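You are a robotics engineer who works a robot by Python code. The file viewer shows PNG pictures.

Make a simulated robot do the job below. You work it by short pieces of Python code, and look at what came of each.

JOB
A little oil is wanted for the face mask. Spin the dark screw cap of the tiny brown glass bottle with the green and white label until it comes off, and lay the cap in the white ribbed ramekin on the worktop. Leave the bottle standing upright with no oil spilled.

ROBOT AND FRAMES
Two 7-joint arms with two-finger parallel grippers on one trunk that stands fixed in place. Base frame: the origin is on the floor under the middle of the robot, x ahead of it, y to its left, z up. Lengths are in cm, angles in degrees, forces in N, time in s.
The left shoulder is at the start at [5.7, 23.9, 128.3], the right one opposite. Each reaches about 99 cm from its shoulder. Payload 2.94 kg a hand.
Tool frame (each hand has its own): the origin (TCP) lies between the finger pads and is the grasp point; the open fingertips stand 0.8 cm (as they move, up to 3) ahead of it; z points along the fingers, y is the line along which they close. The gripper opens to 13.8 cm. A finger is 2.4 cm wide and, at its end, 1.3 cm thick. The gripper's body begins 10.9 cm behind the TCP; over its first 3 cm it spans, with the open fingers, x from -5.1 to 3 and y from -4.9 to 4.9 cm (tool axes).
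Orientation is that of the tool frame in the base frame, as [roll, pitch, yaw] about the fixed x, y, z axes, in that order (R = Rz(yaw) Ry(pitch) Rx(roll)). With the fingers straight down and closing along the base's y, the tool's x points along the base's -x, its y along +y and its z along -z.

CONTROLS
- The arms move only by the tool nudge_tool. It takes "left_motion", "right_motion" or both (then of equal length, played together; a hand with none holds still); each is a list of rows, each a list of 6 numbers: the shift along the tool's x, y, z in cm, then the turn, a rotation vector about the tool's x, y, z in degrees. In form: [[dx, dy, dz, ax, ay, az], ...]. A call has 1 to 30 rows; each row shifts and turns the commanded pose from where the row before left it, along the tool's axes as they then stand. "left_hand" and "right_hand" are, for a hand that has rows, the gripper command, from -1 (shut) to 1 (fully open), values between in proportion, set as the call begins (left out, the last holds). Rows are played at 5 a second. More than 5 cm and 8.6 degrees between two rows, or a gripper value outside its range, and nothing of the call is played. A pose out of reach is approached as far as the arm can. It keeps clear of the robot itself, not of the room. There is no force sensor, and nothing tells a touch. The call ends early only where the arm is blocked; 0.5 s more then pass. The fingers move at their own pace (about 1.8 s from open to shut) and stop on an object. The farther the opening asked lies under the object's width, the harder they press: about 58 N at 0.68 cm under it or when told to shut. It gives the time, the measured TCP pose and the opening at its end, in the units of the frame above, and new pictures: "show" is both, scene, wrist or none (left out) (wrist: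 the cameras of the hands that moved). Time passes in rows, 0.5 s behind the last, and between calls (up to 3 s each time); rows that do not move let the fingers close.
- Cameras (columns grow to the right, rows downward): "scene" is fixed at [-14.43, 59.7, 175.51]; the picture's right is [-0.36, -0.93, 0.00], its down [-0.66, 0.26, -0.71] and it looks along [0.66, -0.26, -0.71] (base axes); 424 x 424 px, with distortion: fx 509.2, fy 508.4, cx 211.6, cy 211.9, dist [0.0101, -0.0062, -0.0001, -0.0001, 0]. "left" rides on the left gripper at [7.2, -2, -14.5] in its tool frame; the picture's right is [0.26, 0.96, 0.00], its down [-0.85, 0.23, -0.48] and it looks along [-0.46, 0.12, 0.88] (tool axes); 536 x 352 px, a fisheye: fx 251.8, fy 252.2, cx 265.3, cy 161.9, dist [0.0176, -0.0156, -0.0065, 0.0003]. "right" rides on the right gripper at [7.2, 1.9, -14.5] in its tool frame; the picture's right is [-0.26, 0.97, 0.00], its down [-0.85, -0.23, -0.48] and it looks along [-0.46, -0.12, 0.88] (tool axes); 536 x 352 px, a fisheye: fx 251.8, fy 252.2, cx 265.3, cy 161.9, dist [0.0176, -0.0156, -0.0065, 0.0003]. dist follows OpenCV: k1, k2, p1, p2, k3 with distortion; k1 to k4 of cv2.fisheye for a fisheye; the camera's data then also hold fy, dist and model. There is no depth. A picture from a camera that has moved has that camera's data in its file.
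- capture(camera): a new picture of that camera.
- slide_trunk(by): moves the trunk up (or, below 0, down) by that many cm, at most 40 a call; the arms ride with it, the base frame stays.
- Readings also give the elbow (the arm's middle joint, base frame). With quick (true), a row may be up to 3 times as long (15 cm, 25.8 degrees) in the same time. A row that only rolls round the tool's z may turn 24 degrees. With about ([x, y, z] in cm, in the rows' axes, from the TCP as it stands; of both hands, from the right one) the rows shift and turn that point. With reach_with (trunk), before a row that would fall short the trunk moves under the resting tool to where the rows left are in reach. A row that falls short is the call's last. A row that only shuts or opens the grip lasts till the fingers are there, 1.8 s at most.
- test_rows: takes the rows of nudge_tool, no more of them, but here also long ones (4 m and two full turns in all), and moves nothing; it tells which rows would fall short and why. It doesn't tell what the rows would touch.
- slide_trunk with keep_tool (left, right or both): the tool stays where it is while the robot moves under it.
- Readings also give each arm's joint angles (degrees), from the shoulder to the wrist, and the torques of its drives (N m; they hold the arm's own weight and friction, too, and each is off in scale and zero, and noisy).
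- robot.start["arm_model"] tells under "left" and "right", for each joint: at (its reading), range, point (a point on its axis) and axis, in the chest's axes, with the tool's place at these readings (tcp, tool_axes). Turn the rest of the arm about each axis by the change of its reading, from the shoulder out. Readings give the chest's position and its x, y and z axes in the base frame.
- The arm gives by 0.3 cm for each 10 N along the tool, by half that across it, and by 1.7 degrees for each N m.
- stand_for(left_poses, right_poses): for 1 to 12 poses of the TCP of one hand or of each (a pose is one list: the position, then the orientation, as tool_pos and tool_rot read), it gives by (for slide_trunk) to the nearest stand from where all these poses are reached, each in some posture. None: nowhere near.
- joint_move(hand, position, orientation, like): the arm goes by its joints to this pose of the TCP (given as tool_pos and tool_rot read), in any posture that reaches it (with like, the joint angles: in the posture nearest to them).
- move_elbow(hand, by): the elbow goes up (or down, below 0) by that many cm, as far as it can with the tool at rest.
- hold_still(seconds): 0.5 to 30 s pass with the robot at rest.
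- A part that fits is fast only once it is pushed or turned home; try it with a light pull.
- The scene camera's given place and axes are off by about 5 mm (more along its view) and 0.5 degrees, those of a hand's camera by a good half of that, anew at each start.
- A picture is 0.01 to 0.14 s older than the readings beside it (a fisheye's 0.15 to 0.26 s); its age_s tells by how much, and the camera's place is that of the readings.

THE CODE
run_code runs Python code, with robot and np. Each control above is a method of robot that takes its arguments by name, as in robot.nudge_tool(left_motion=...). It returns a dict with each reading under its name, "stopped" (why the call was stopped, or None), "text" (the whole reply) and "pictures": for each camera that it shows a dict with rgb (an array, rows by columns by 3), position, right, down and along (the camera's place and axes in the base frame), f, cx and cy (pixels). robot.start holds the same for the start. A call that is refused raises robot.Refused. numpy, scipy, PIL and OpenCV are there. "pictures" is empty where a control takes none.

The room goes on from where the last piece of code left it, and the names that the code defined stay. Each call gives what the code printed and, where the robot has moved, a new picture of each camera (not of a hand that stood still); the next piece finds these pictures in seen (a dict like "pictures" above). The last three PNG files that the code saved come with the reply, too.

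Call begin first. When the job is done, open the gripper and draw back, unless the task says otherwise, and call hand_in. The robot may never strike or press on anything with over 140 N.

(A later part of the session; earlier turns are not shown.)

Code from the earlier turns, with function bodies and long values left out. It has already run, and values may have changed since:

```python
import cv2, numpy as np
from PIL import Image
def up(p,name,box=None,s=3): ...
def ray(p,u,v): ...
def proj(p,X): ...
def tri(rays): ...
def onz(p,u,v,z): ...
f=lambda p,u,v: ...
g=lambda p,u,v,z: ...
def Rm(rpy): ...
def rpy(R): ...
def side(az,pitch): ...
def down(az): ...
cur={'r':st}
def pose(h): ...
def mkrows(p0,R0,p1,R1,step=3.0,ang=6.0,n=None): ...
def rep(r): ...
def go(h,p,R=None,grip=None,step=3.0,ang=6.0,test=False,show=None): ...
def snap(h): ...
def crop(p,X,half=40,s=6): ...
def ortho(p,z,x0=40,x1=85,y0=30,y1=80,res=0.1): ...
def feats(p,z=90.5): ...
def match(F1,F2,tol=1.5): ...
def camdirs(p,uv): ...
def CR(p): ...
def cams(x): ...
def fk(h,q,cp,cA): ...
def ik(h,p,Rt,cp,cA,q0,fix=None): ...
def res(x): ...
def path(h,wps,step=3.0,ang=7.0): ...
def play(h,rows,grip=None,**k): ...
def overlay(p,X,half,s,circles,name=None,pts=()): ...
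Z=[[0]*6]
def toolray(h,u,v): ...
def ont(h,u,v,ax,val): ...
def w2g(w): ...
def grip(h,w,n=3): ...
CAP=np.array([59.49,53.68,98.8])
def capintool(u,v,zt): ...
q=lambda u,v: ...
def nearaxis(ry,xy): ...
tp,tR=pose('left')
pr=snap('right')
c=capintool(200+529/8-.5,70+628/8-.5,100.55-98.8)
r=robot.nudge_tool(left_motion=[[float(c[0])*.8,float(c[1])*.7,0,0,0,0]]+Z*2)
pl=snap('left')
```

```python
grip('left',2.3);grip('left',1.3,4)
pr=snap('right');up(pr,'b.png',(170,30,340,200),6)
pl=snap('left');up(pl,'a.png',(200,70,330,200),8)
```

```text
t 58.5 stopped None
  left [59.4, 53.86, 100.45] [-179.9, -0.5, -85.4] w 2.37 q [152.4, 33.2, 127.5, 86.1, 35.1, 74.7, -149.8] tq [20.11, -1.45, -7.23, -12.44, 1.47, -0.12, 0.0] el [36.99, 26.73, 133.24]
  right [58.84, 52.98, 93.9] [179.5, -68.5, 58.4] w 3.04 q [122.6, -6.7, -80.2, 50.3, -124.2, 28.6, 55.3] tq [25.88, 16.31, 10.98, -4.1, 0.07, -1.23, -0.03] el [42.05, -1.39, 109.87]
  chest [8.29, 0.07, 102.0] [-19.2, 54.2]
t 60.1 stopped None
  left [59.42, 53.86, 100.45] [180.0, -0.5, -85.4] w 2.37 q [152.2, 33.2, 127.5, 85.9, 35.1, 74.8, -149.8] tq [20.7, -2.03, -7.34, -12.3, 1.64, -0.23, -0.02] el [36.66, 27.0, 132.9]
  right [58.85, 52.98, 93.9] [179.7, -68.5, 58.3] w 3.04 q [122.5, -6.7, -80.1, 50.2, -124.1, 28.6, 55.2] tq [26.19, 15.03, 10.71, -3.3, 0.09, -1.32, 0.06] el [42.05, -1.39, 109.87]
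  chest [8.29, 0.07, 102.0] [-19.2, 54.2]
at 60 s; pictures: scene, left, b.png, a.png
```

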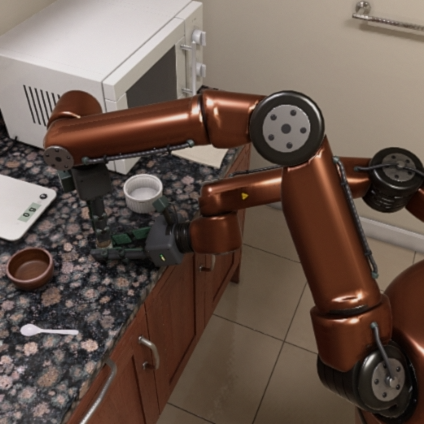

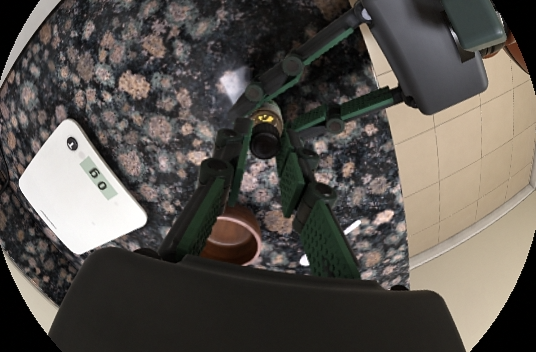

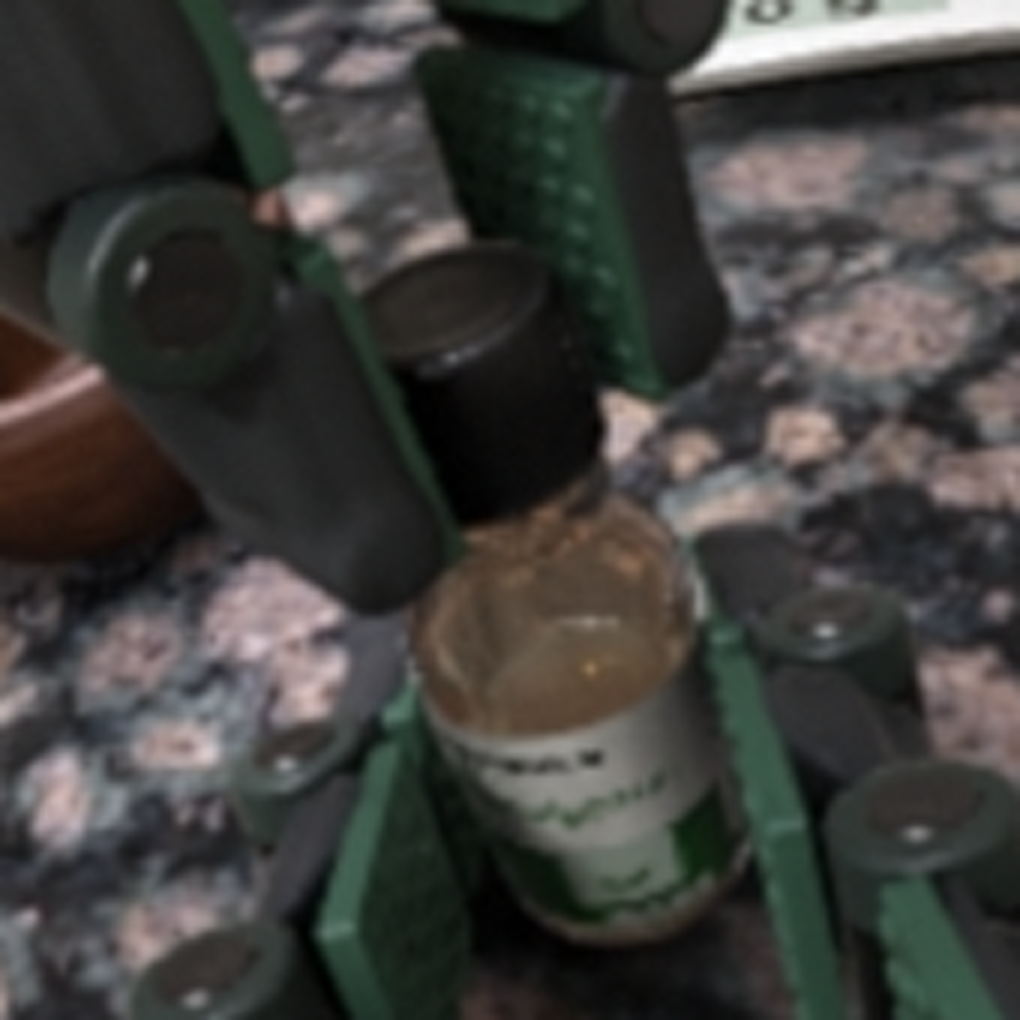

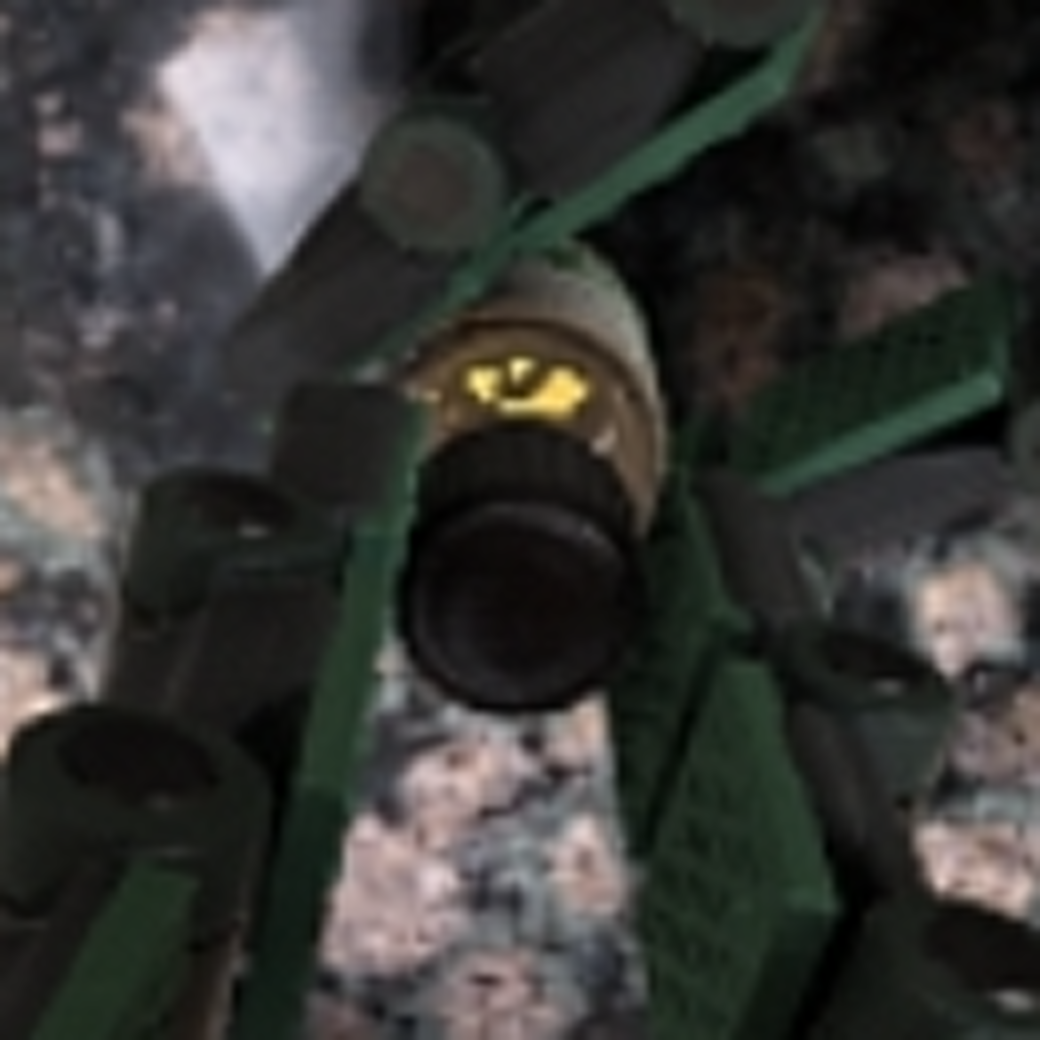

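```python
def turn(deg,per=8,pitch=0.27):
    n=int(np.ceil(abs(deg)/per));a=deg/n
    r=robot.nudge_tool(left_motion=[[0,0,-pitch*a/360,0,0,-a]]*n);rep(r);return r
def look():
    global pr,pl
    pr=snap('right');pl=snap('left')
    a=cv2.resize(np.ascontiguousarray(pr['rgb'][30:200,180:330]),None,fx=5,fy=5,interpolation=cv2.INTER_CUBIC)
    b=cv2.resize(np.ascontiguousarray(pl['rgb'][50:220,190:340]),None,fx=5,fy=5,interpolation=cv2.INTER_CUBIC)
    Image.fromarray((255*(np.hstack([a,b])/255.)**0.7).astype(np.uint8)).save('a.png')
turn(40,4);look()
```

```text
t 62.6 stopped None
  left [59.4, 53.81, 100.49] [179.8, -0.4, -45.2] w 2.37 q [146.8, 27.8, 120.2, 87.9, 44.5, 79.5, -116.1] tq [20.02, -0.57, -8.22, -10.78, 1.91, -0.01, 0.06] el [39.83, 24.04, 130.55]
  right [58.85, 52.95, 93.9] [-179.6, -68.3, 57.7] w 3.04 q [122.5, -6.6, -80.1, 50.1, -123.5, 28.5, 54.7] tq [26.49, 14.26, 11.08, -2.43, 0.16, -1.66, -0.13] el [42.05, -1.39, 109.87]
  chest [8.27, 0.05, 102.0] [-19.2, 54.2]
at 63 s; pictures: scene, left, a.png
```

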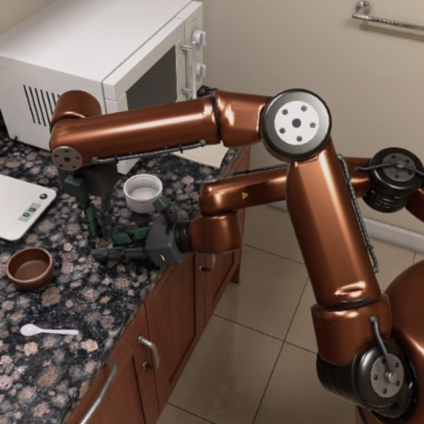

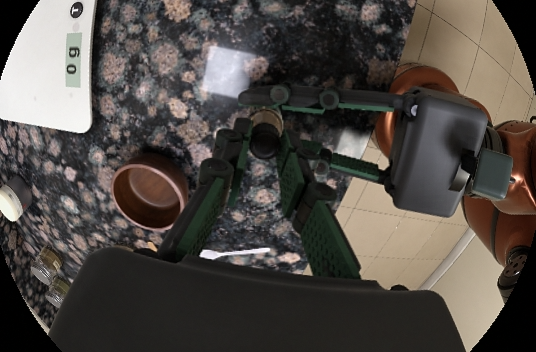

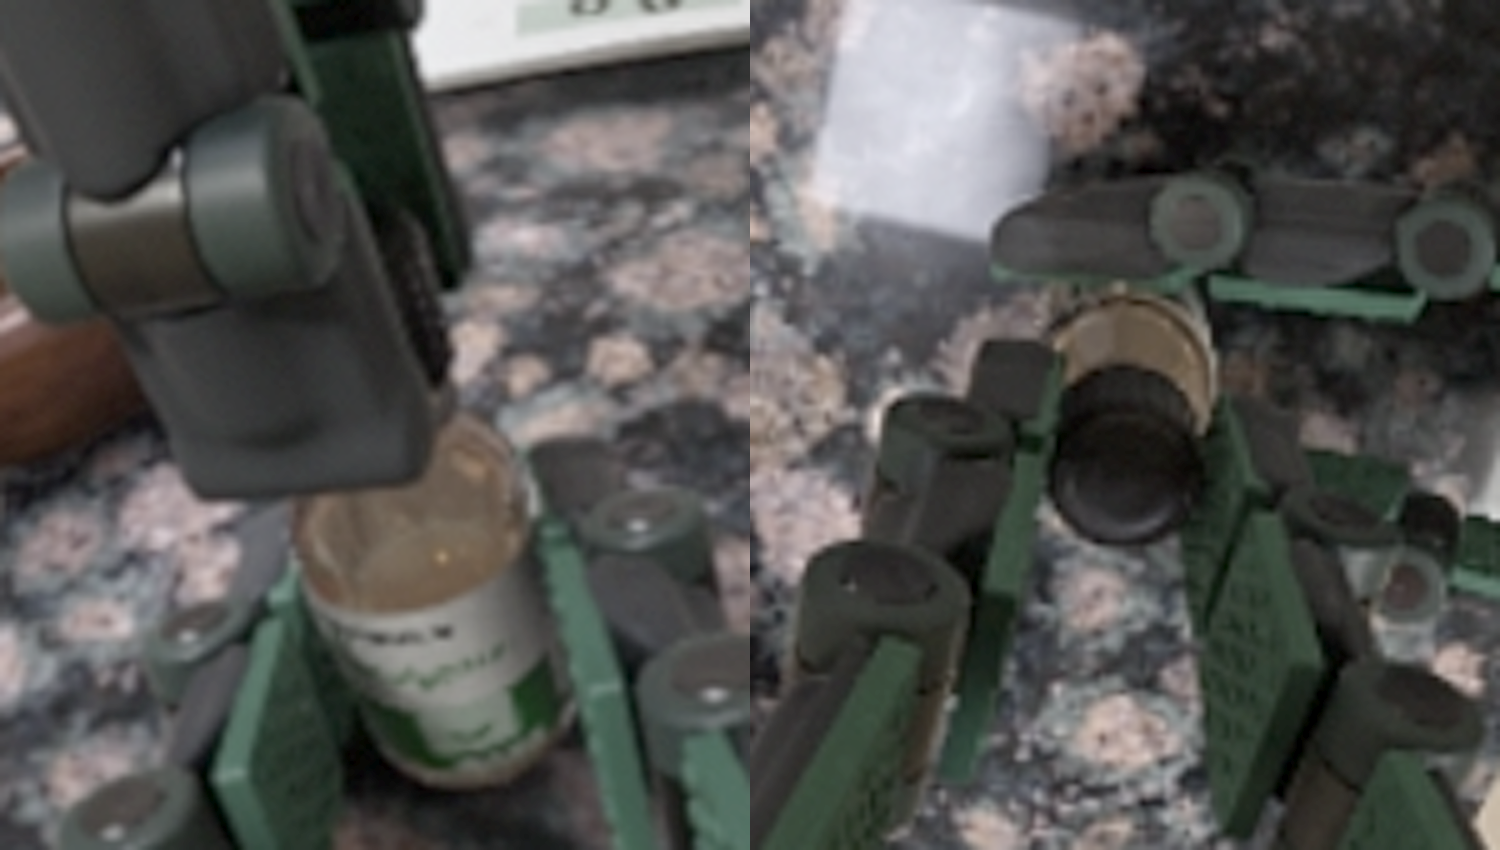

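```python
turn(100,6);look()
```

```text
t 66.6 stopped None
  left [59.38, 53.64, 100.65] [179.7, -0.1, 54.9] w 2.37 q [132.9, 19.6, 103.6, 90.7, 61.5, 93.3, -27.0] tq [20.74, 3.21, -10.93, -6.82, 1.88, -0.69, 0.05] el [45.02, 20.87, 122.86]
  right [58.83, 52.96, 93.9] [179.4, -67.8, 58.6] w 3.04 q [122.6, -6.8, -80.2, 49.7, -122.4, 28.6, 53.5] tq [26.31, 14.91, 10.57, -2.47, 0.24, -1.52, 0.0] el [42.05, -1.39, 109.87]
  chest [8.26, 0.04, 102.0] [-19.2, 54.2]
at 67 s; pictures: scene, left, a.png
```

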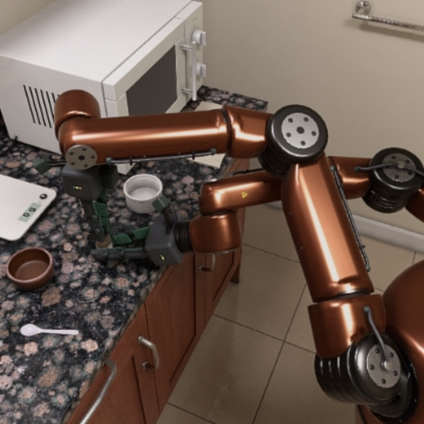

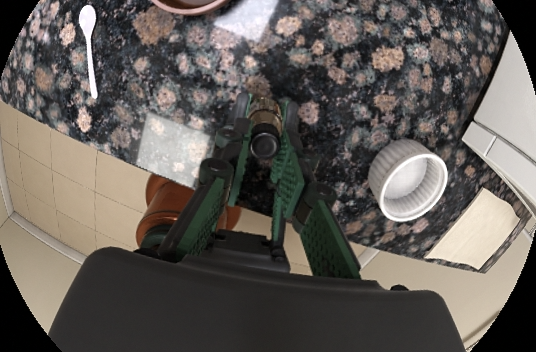

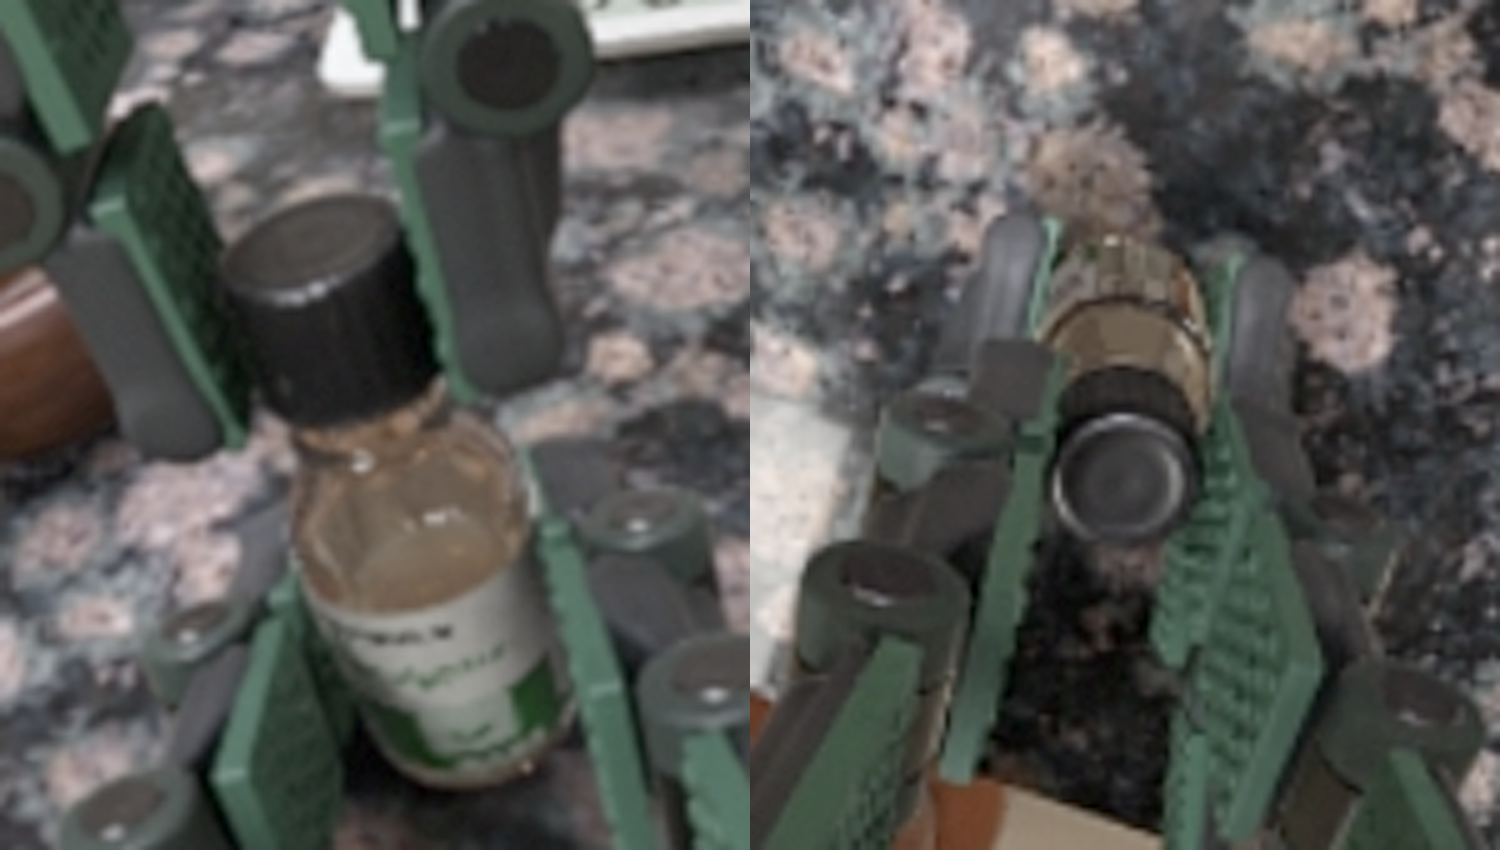

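```python
turn(60,6)
if cur['r']['left_elbow'][2]>119.5 and not cur['r']['stopped']: turn(60,6)
look()
```

```text
t 69.1 stopped None
  left [59.26, 53.59, 100.71] [-179.9, -0.2, 115.0] w 2.37 q [127.5, 18.0, 99.1, 90.7, 66.0, 97.8, 31.2] tq [21.09, 4.06, -10.6, -5.55, 1.74, -0.37, 0.04] el [46.32, 20.63, 120.29]
  right [58.79, 52.96, 93.89] [179.6, -68.0, 58.4] w 3.04 q [121.7, -7.2, -80.6, 49.2, -122.9, 28.0, 53.8] tq [25.17, 15.65, 10.76, -3.14, 0.13, -1.19, -0.05] el [41.71, -0.98, 110.27]
  chest [7.89, 0.0, 102.7] [-19.2, 54.2]
t 71.5 stopped None
  left [59.44, 53.59, 100.78] [180.0, 0.0, 174.5] w 2.37 q [126.7, 17.8, 97.7, 90.9, 66.9, 99.0, 90.1] tq [20.48, 4.03, -10.41, -3.5, 1.26, -0.1, 0.07] el [46.69, 20.78, 119.9]
  right [58.8, 52.93, 93.9] [179.2, -68.3, 59.0] w 3.04 q [121.8, -7.0, -80.3, 49.7, -124.1, 28.2, 54.7] tq [27.08, 15.95, 11.28, -3.25, 0.19, -1.46, 0.19] el [41.72, -1.34, 110.41]
  chest [8.1, 0.04, 102.65] [-19.8, 53.6]
at 72 s; pictures: scene, left, a.png
```

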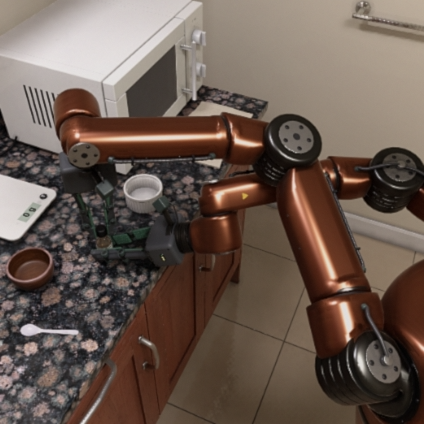

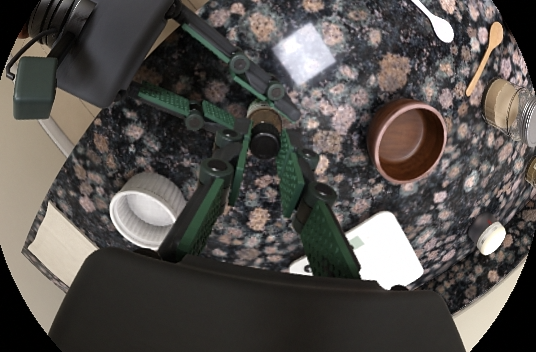

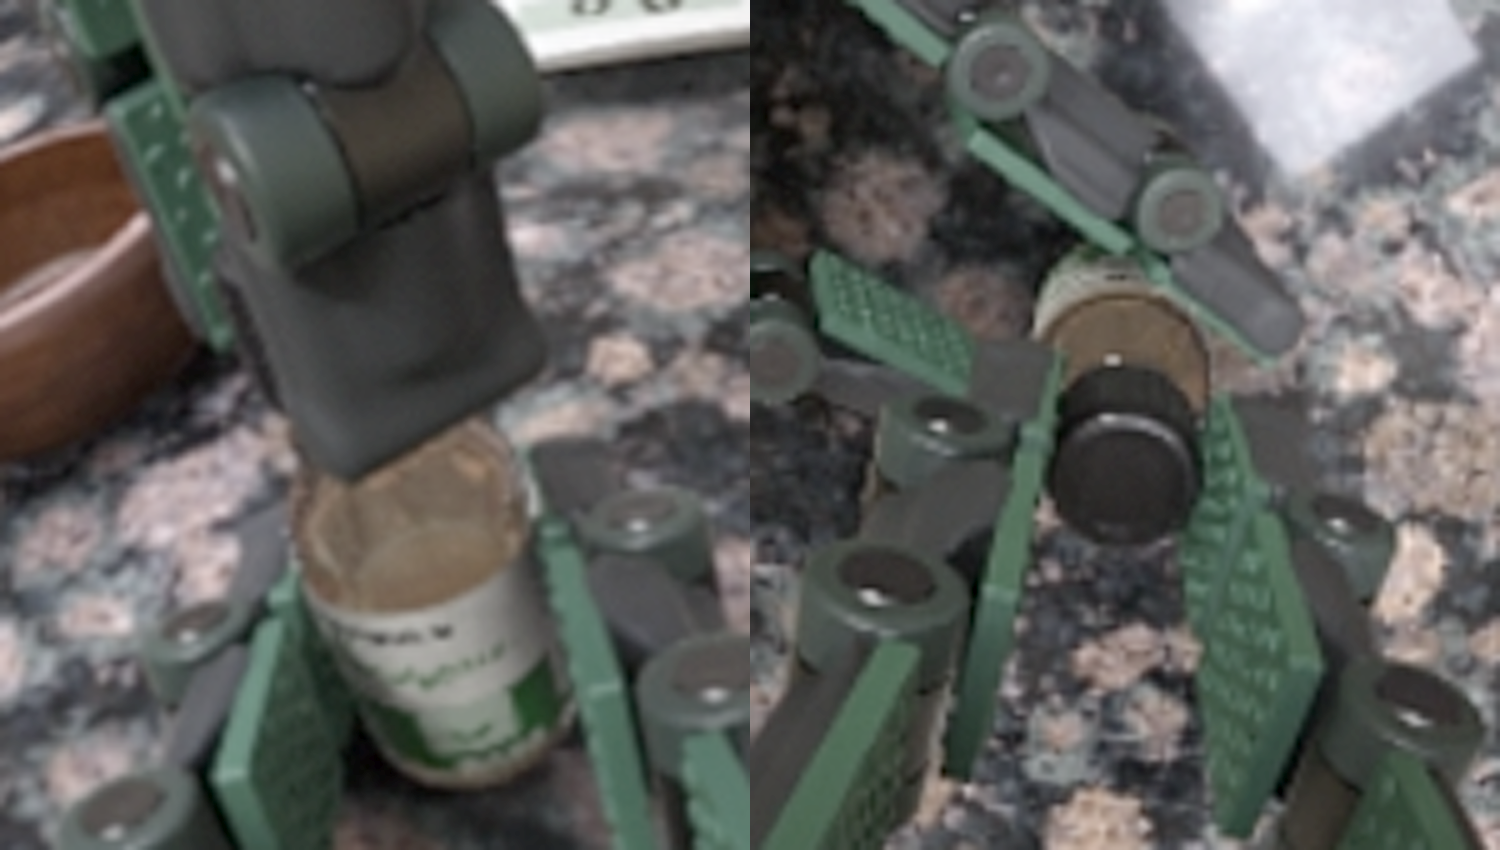

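```python
turn(60,6);look()
```

```text
t 74.1 stopped None
  left [59.24, 53.75, 100.86] [-179.8, -0.1, -125.1] w 2.37 q [126.8, 18.1, 97.2, 90.8, 67.1, 99.6, 150.1] tq [21.26, 3.85, -9.64, -3.96, 0.96, 0.13, 0.0] el [46.72, 20.7, 119.67]
  right [58.84, 53.0, 93.89] [179.4, -68.5, 58.4] w 3.04 q [122.2, -6.9, -80.3, 50.1, -124.4, 28.3, 55.3] tq [26.68, 18.05, 11.54, -4.78, -0.12, -1.37, -0.03] el [42.09, -1.45, 109.95]
  chest [8.08, -0.0, 102.28] [-19.8, 53.6]
at 74 s; pictures: scene, left, a.png
```

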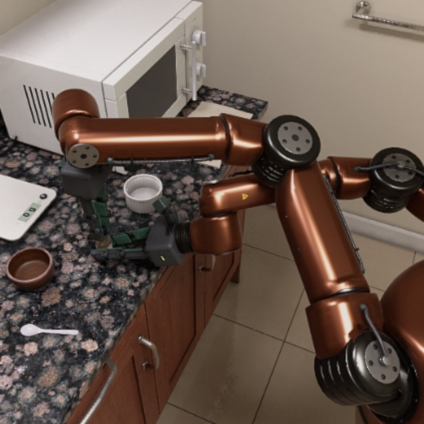

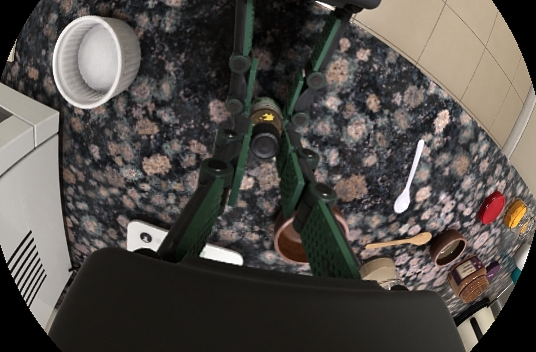

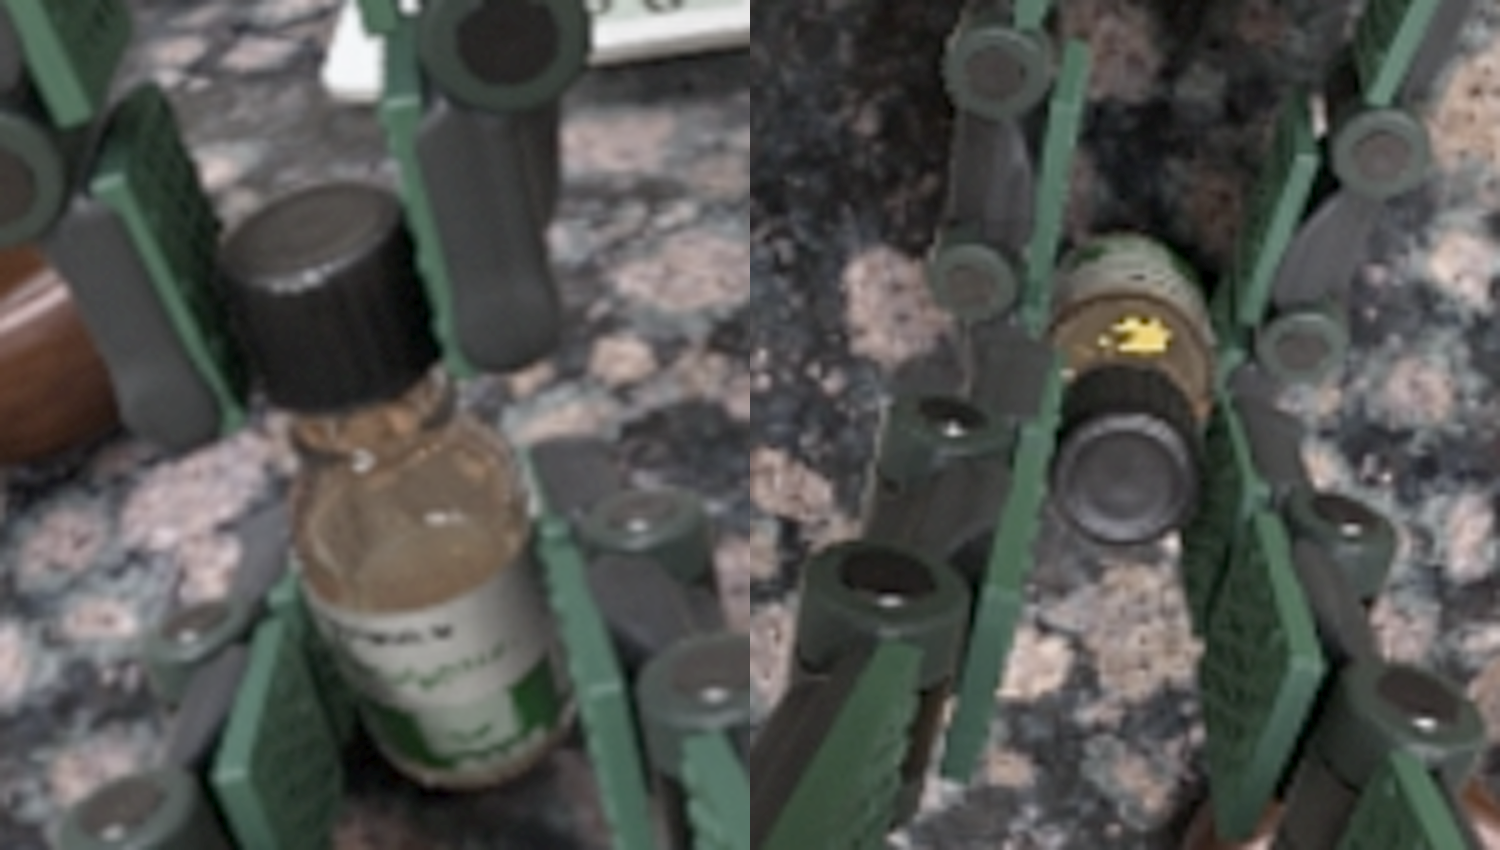

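```python
pr_old=pr
r=robot.nudge_tool(left_motion=[[0,0,-0.1,0,0,0]]*3);rep(r);look()
```

```text
t 74.9 stopped None
  left [59.27, 53.75, 100.86] [-179.8, -0.2, -125.1] w 2.37 q [126.8, 18.2, 97.1, 90.6, 67.1, 99.8, 150.3] tq [22.53, 4.33, -10.91, -5.01, 1.28, 0.29, 0.04] el [46.78, 20.67, 119.77]
  right [58.85, 53.0, 93.89] [180.0, -68.4, 58.1] w 3.04 q [122.1, -6.8, -80.2, 50.1, -124.2, 28.4, 55.2] tq [27.2, 17.84, 11.44, -4.32, -0.18, -1.14, -0.04] el [42.09, -1.45, 109.95]
  chest [8.09, 0.02, 102.28] [-19.8, 53.6]
at 75 s; pictures: scene, a.png
```

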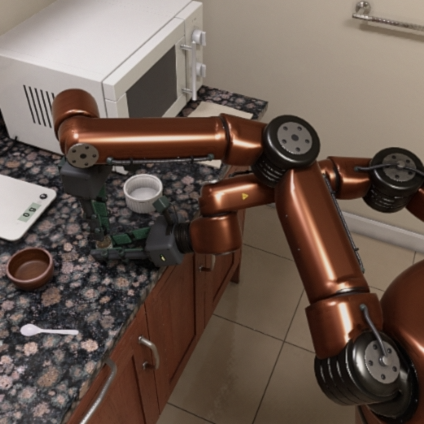

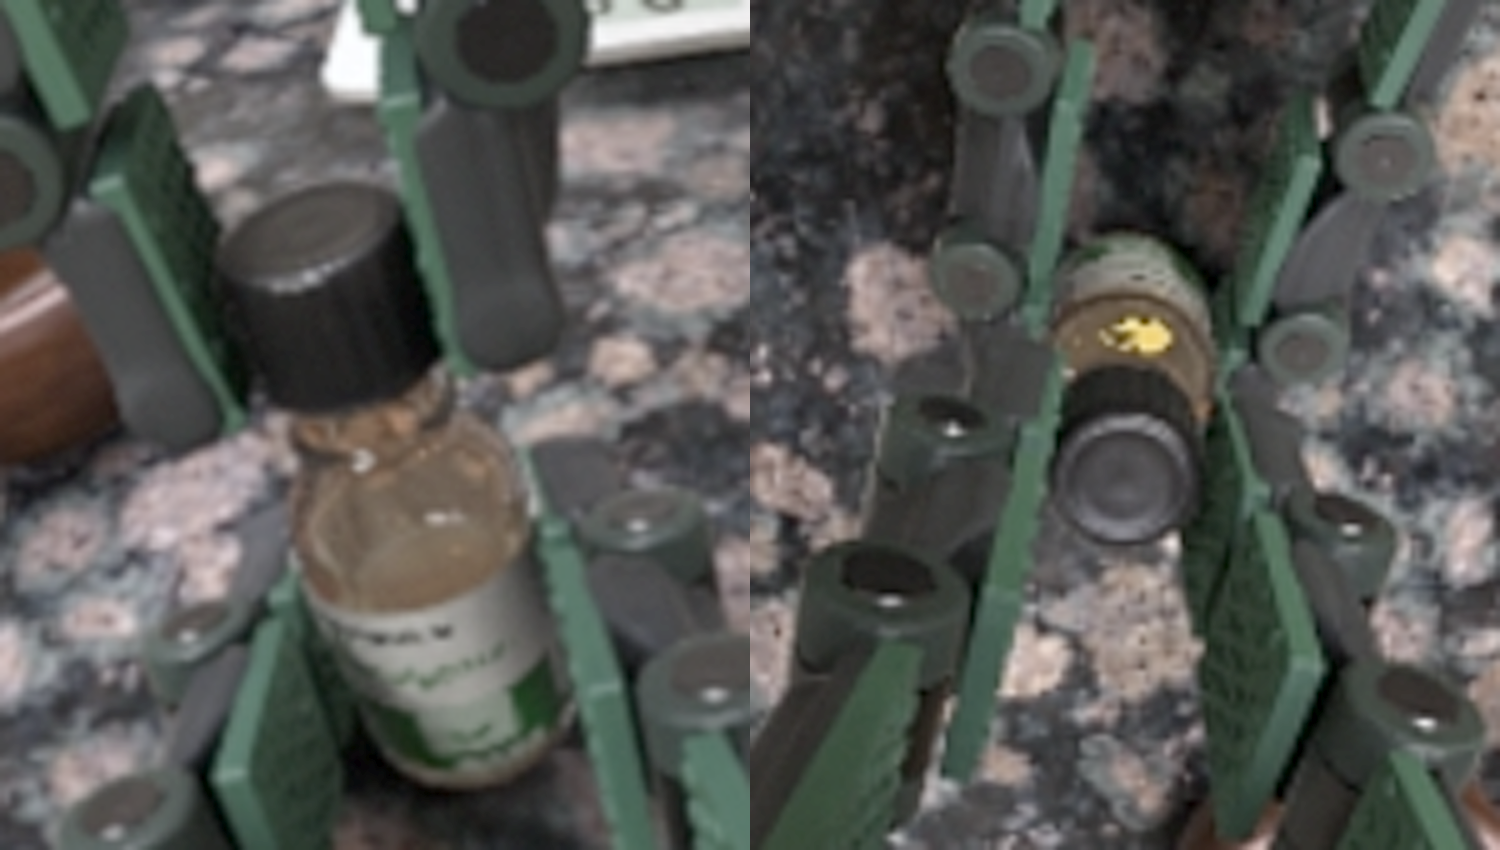

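```python
r=robot.nudge_tool(left_motion=[[0,0,0.1,0,0,0]]*3);rep(r)
grip('left',3.8)
r=robot.nudge_tool(left_motion=[[0,0,0,0,0,12]]*25);rep(r)
cur['r']=robot.hold_still(seconds=0.5)
look();up(pl,'b.png',(200,70,330,200),8)
```

```text
t 75.6 stopped None
  left [59.28, 53.74, 100.86] [-179.7, -0.2, -125.1] w 2.37 q [126.8, 18.2, 97.2, 90.8, 67.2, 99.8, 150.2] tq [21.08, 4.08, -10.37, -3.53, 0.98, -0.06, -0.08] el [46.78, 20.67, 119.77]
  right [58.88, 52.98, 93.89] [179.4, -68.5, 58.7] w 3.04 q [122.2, -6.9, -80.3, 50.1, -124.4, 28.4, 55.2] tq [27.33, 16.94, 11.43, -4.65, -0.1, -1.48, -0.02] el [42.09, -1.45, 109.95]
  chest [8.1, 0.01, 102.29] [-19.8, 53.6]
t 76.8 stopped None
  left [59.31, 53.69, 100.35] [-179.7, -0.2, -125.1] w 3.84 q [126.6, 17.9, 97.3, 91.3, 67.4, 99.5, 150.0] tq [23.98, 4.02, -12.47, -5.17, 1.33, -0.04, -0.06] el [47.06, 20.59, 119.4]
  right [58.89, 53.01, 93.91] [179.7, -68.4, 58.3] w 3.04 q [122.2, -6.8, -80.2, 50.1, -124.4, 28.4, 55.3] tq [25.47, 15.84, 10.75, -3.83, 0.05, -1.18, -0.01] el [42.09, -1.45, 109.95]
  chest [8.12, 0.03, 102.28] [-19.8, 53.6]
t 82.4 stopped None
  left [59.36, 53.72, 100.4] [179.7, -0.1, -65.2] w 3.81 q [148.8, 30.6, 125.1, 86.8, 39.5, 76.1, -132.4] tq [21.01, -0.37, -8.0, -10.86, 1.32, -0.2, -0.04] el [38.21, 25.66, 132.73]
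  right [58.89, 53.0, 93.9] [179.7, -68.4, 58.3] w 3.04 q [121.6, -7.1, -80.5, 49.7, -124.6, 28.0, 55.4] tq [25.96, 15.84, 10.87, -3.92, -0.04, -1.03, 0.07] el [41.67, -1.14, 110.23]
  chest [7.93, 0.11, 102.76] [-19.8, 53.6]
at 83 s; pictures: scene, left, a.png, b.png
```

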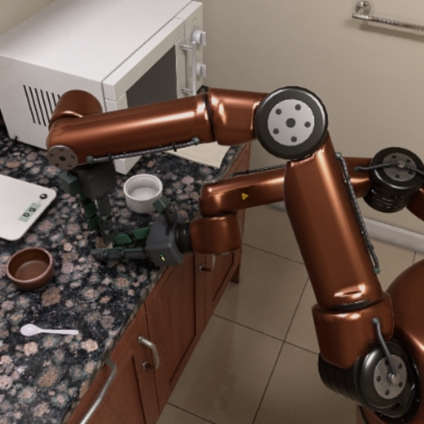

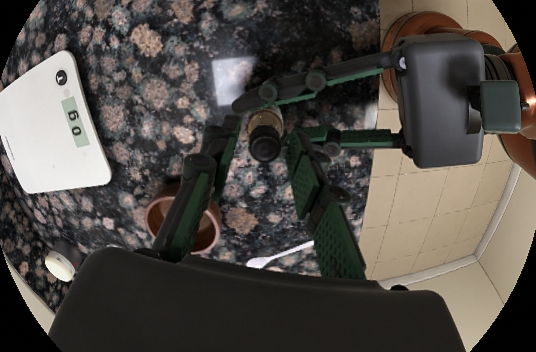

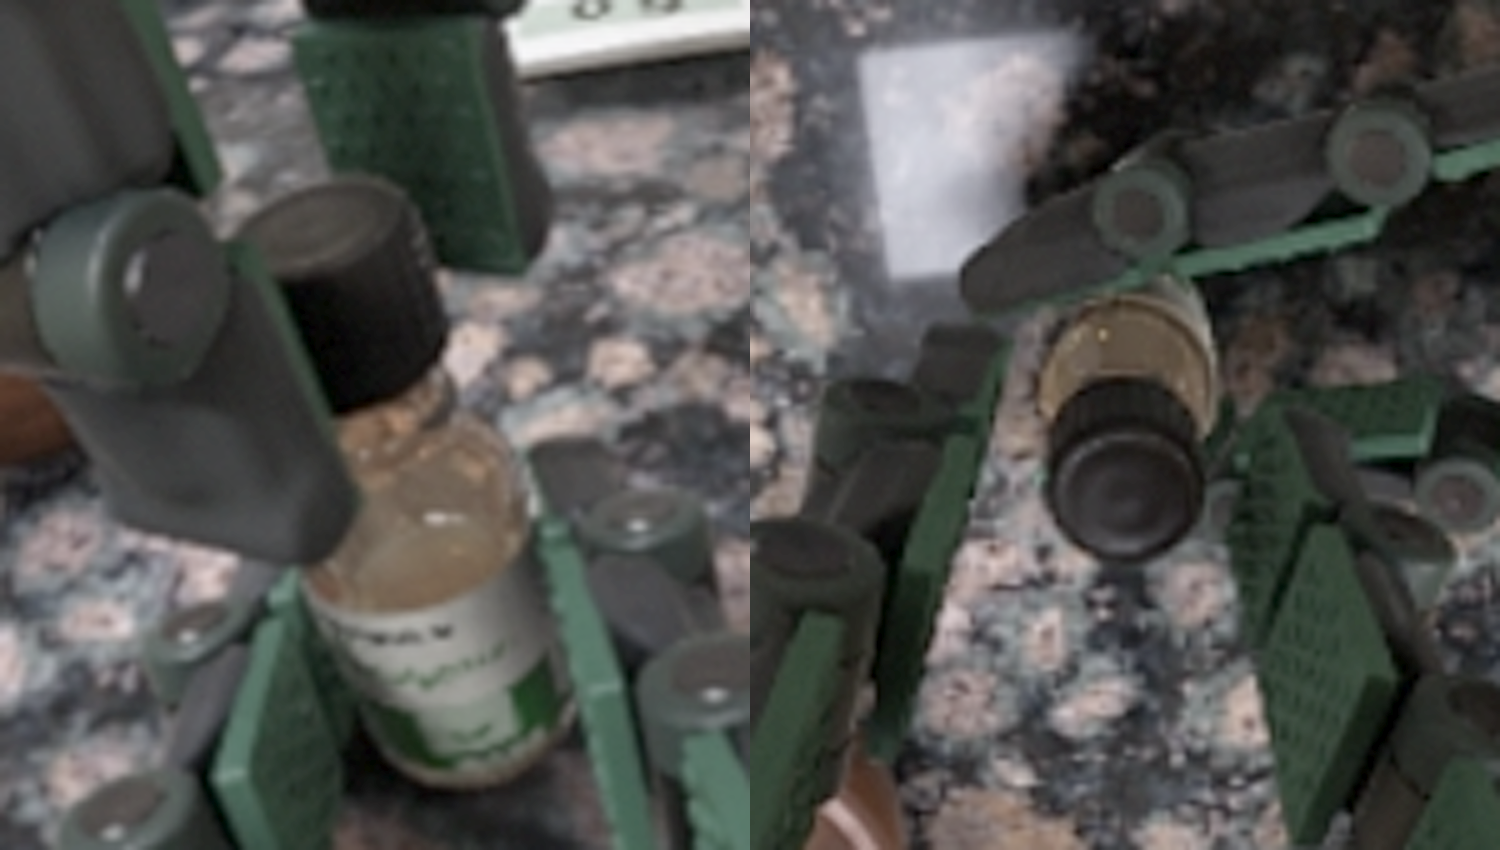

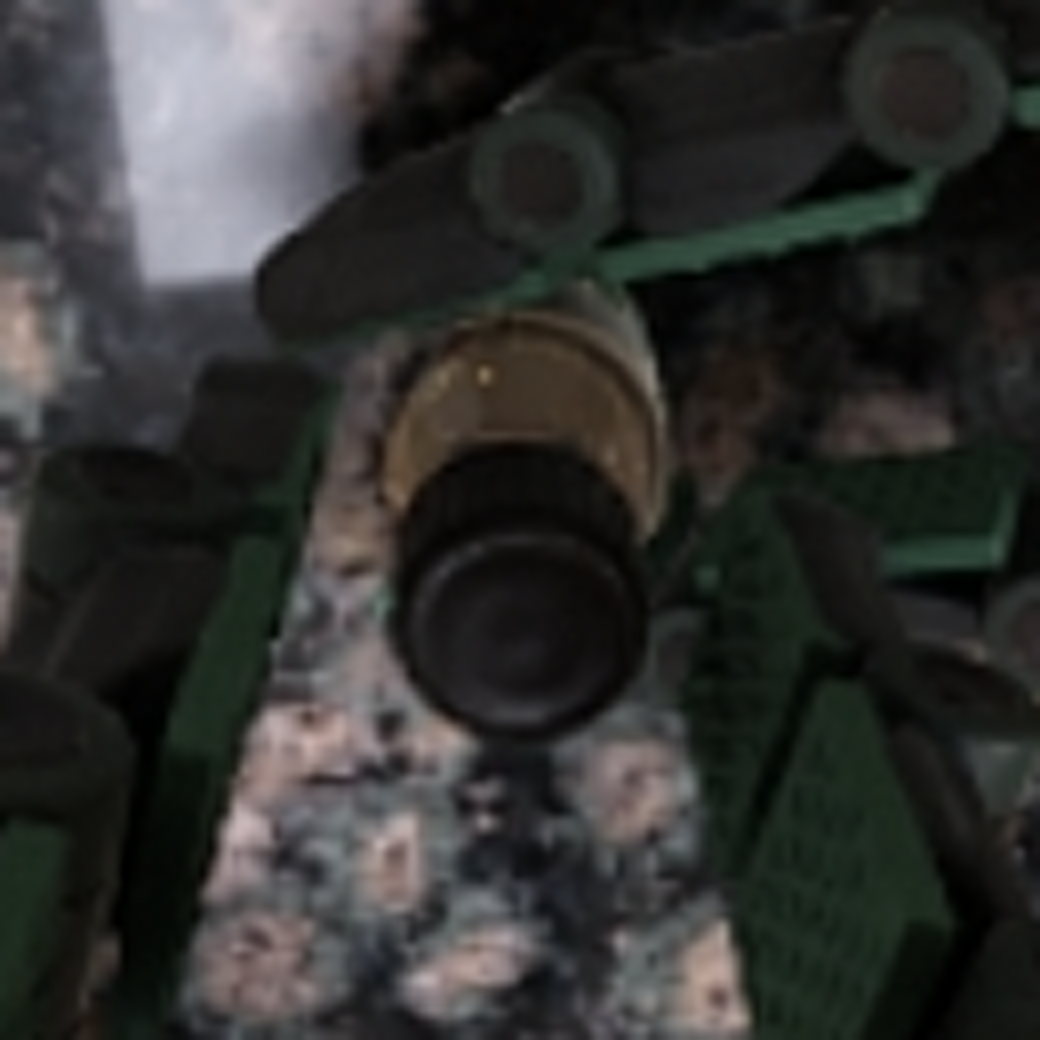

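```python
c=capintool(200+520/8-.5,70+635/8-.5,100.4-99.08);print(c)
r=robot.nudge_tool(left_motion=[[0,0,-0.2,0,0,8]]*2+Z);rep(r)
grip('left',2.7);grip('left',2.3);grip('left',1.3,3)
look()
```

```text
[-0.06  0.07  1.32]
t 83.9 stopped None
  left [59.4, 53.69, 101.01] [179.9, -0.5, -81.3] w 3.84 q [151.2, 33.0, 127.8, 85.7, 35.6, 74.8, -145.7] tq [21.4, -1.15, -7.37, -12.18, 1.29, -0.11, -0.05] el [37.04, 26.86, 133.62]
  right [58.88, 53.03, 94.02] [179.7, -68.4, 58.3] w 3.04 q [121.6, -7.1, -80.5, 49.7, -124.6, 28.0, 55.4] tq [25.94, 15.28, 10.85, -4.2, -0.04, -1.07, 0.02] el [41.81, -1.22, 110.16]
  chest [7.93, 0.11, 102.76] [-19.8, 53.6]
t 84.8 stopped None
  left [59.39, 53.72, 101.03] [179.8, -0.5, -81.4] w 2.67 q [151.1, 33.1, 127.8, 85.6, 35.6, 74.9, -145.7] tq [21.37, -1.2, -7.59, -11.46, 1.33, -0.08, -0.05] el [37.04, 26.86, 133.62]
  right [58.87, 53.03, 94.02] [179.7, -68.4, 58.3] w 3.04 q [121.6, -7.1, -80.5, 49.7, -124.6, 28.0, 55.4] tq [26.02, 15.57, 10.68, -4.16, 0.04, -1.14, -0.04] el [41.86, -1.19, 110.23]
  chest [7.93, 0.11, 102.76] [-19.8, 53.6]
t 85.8 stopped None
  left [59.42, 53.72, 101.04] [179.9, -0.6, -81.3] w 2.32 q [151.1, 33.1, 127.8, 85.4, 35.5, 75.1, -145.6] tq [20.65, -1.2, -7.15, -11.76, 1.43, -0.14, -0.05] el [37.07, 26.95, 133.19]
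  right [58.89, 53.03, 94.02] [179.7, -68.4, 58.3] w 3.04 q [121.6, -7.1, -80.5, 49.7, -124.5, 28.0, 55.3] tq [26.08, 15.18, 10.86, -3.99, 0.03, -1.2, -0.01] el [41.86, -1.19, 110.23]
  chest [7.93, 0.11, 102.76] [-19.8, 53.6]
t 87.6 stopped None
  left [59.4, 53.71, 101.04] [179.9, -0.1, -81.3] w 2.32 q [151.2, 32.8, 127.7, 85.8, 35.5, 74.6, -145.7] tq [20.81, -1.81, -7.34, -12.4, 1.46, -0.18, -0.02] el [37.2, 26.84, 133.49]
  right [58.88, 53.04, 94.02] [179.7, -68.4, 58.3] w 3.04 q [121.6, -7.1, -80.5, 49.7, -124.5, 28.0, 55.3] tq [25.87, 15.78, 10.67, -4.18, 0.09, -1.2, -0.01] el [41.86, -1.19, 110.23]
  chest [7.93, 0.11, 102.76] [-19.8, 53.6]
at 88 s; pictures: scene, left, a.png
```

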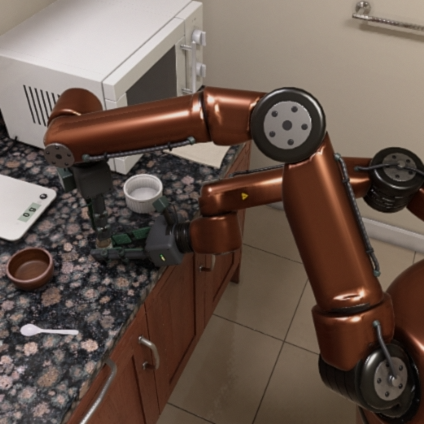

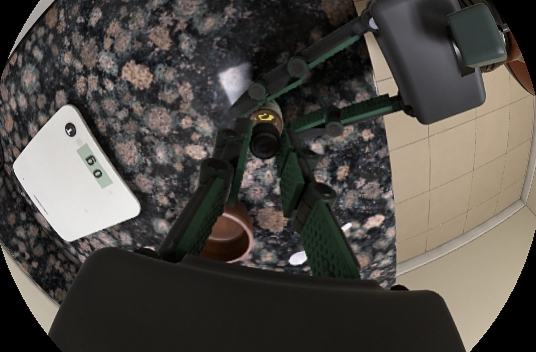

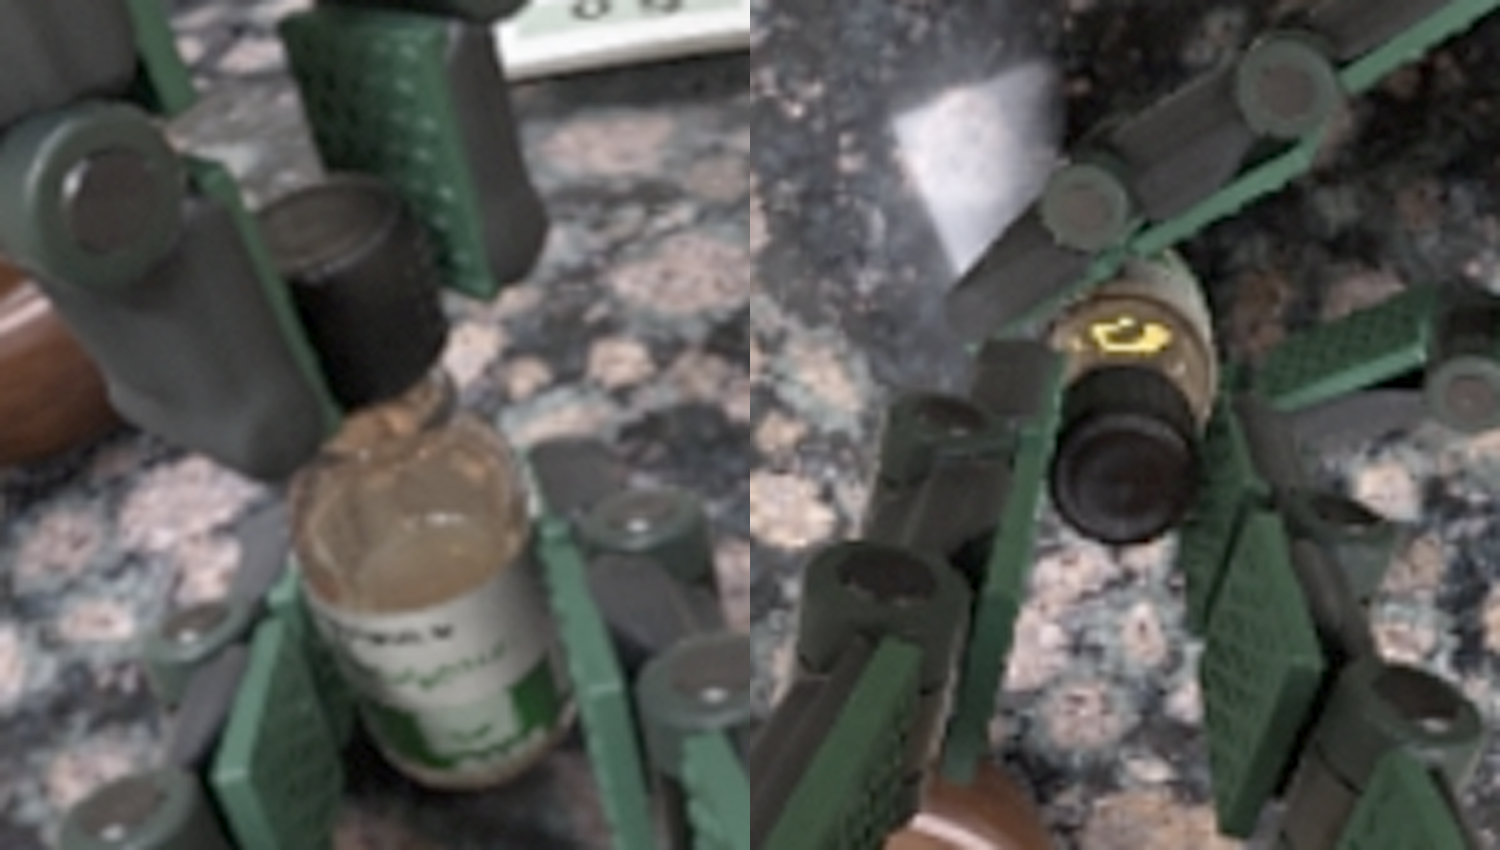

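```python
turn(136,6,pitch=0.4);look()
```

```text
t 92.7 stopped None
  left [59.37, 53.75, 101.13] [179.6, 0.4, 54.6] w 2.32 q [132.7, 20.1, 104.7, 89.9, 61.2, 93.1, -26.7] tq [22.83, 2.64, -12.65, -6.96, 1.61, -0.1, 0.01] el [44.73, 21.28, 123.79]
  right [58.87, 53.04, 94.02] [179.7, -68.4, 58.3] w 3.04 q [121.6, -7.1, -80.5, 49.7, -124.5, 28.0, 55.3] tq [26.19, 15.71, 10.76, -4.51, -0.01, -1.22, 0.0] el [41.86, -1.19, 110.23]
  chest [7.93, 0.11, 102.76] [-19.8, 53.6]
at 93 s; pictures: scene, left, a.png
```

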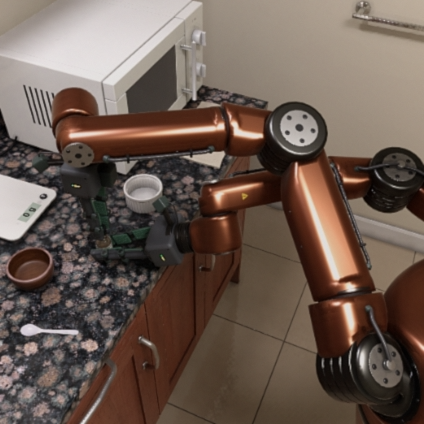

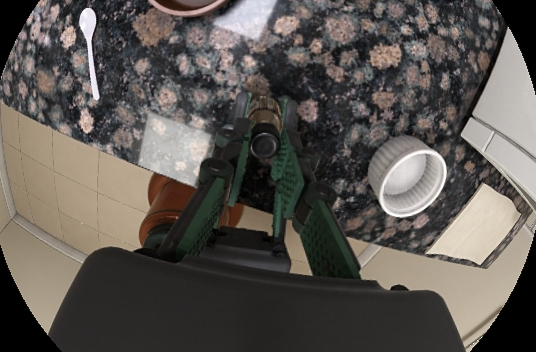

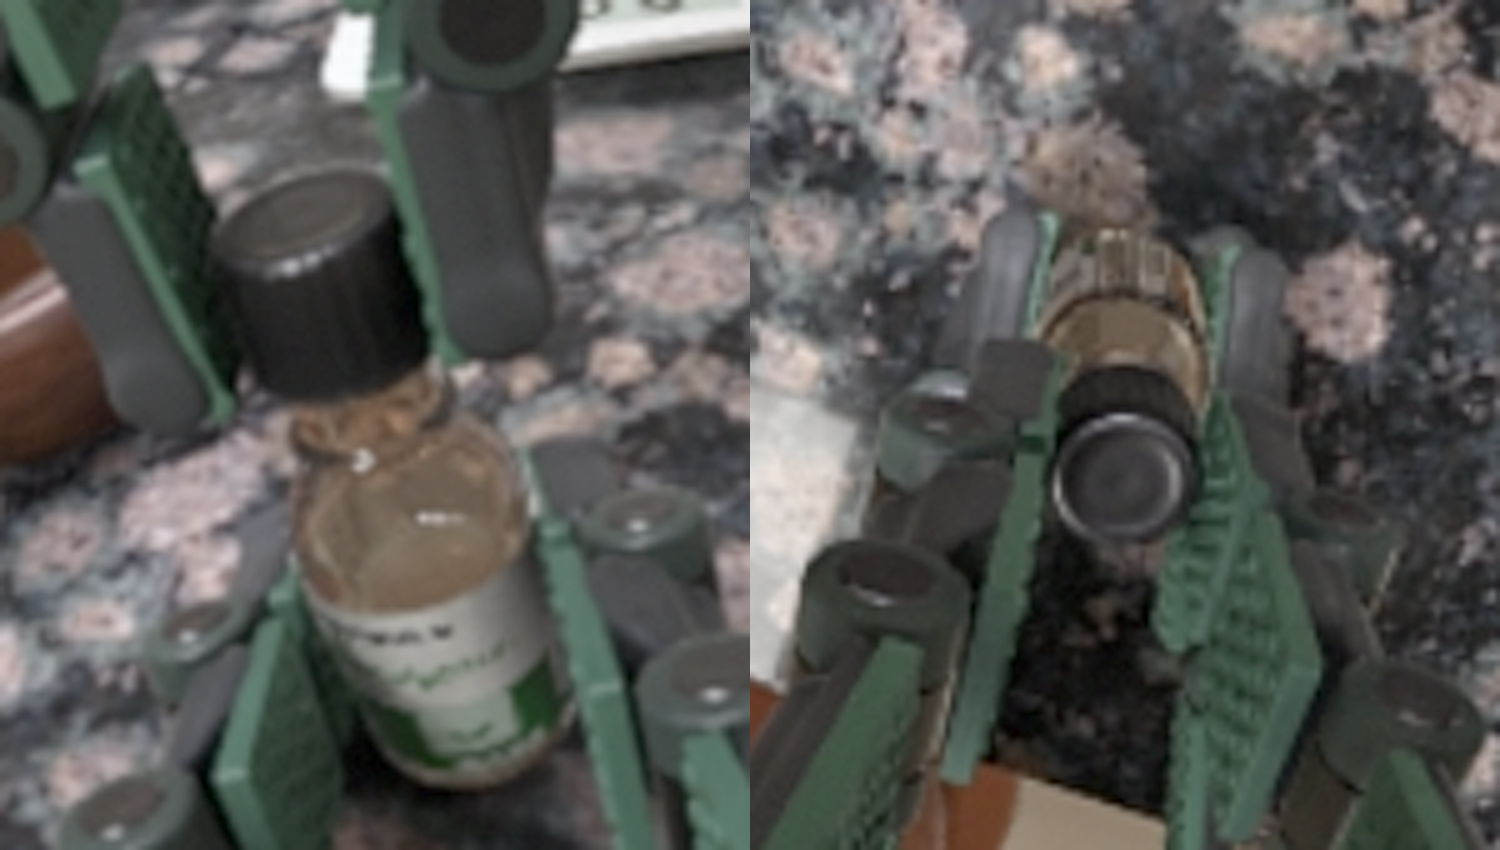

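```python
r=robot.nudge_tool(left_motion=[[0,0,-0.1,0,0,0]]*4);rep(r);look()
```

```text
t 93.9 stopped None
  left [59.29, 53.67, 101.37] [179.5, 0.3, 54.6] w 2.32 q [132.9, 20.2, 104.4, 89.5, 61.0, 93.4, -26.6] tq [23.98, 3.37, -12.4, -7.23, 1.34, 0.0, 0.02] el [44.81, 21.02, 123.96]
  right [58.87, 53.04, 94.02] [179.7, -68.4, 58.3] w 3.04 q [121.6, -7.1, -80.5, 49.7, -124.6, 28.0, 55.4] tq [25.85, 16.21, 10.56, -4.51, 0.08, -1.18, -0.06] el [41.86, -1.19, 110.23]
  chest [7.93, 0.11, 102.76] [-19.8, 53.6]
at 94 s; pictures: scene, left, a.png
```

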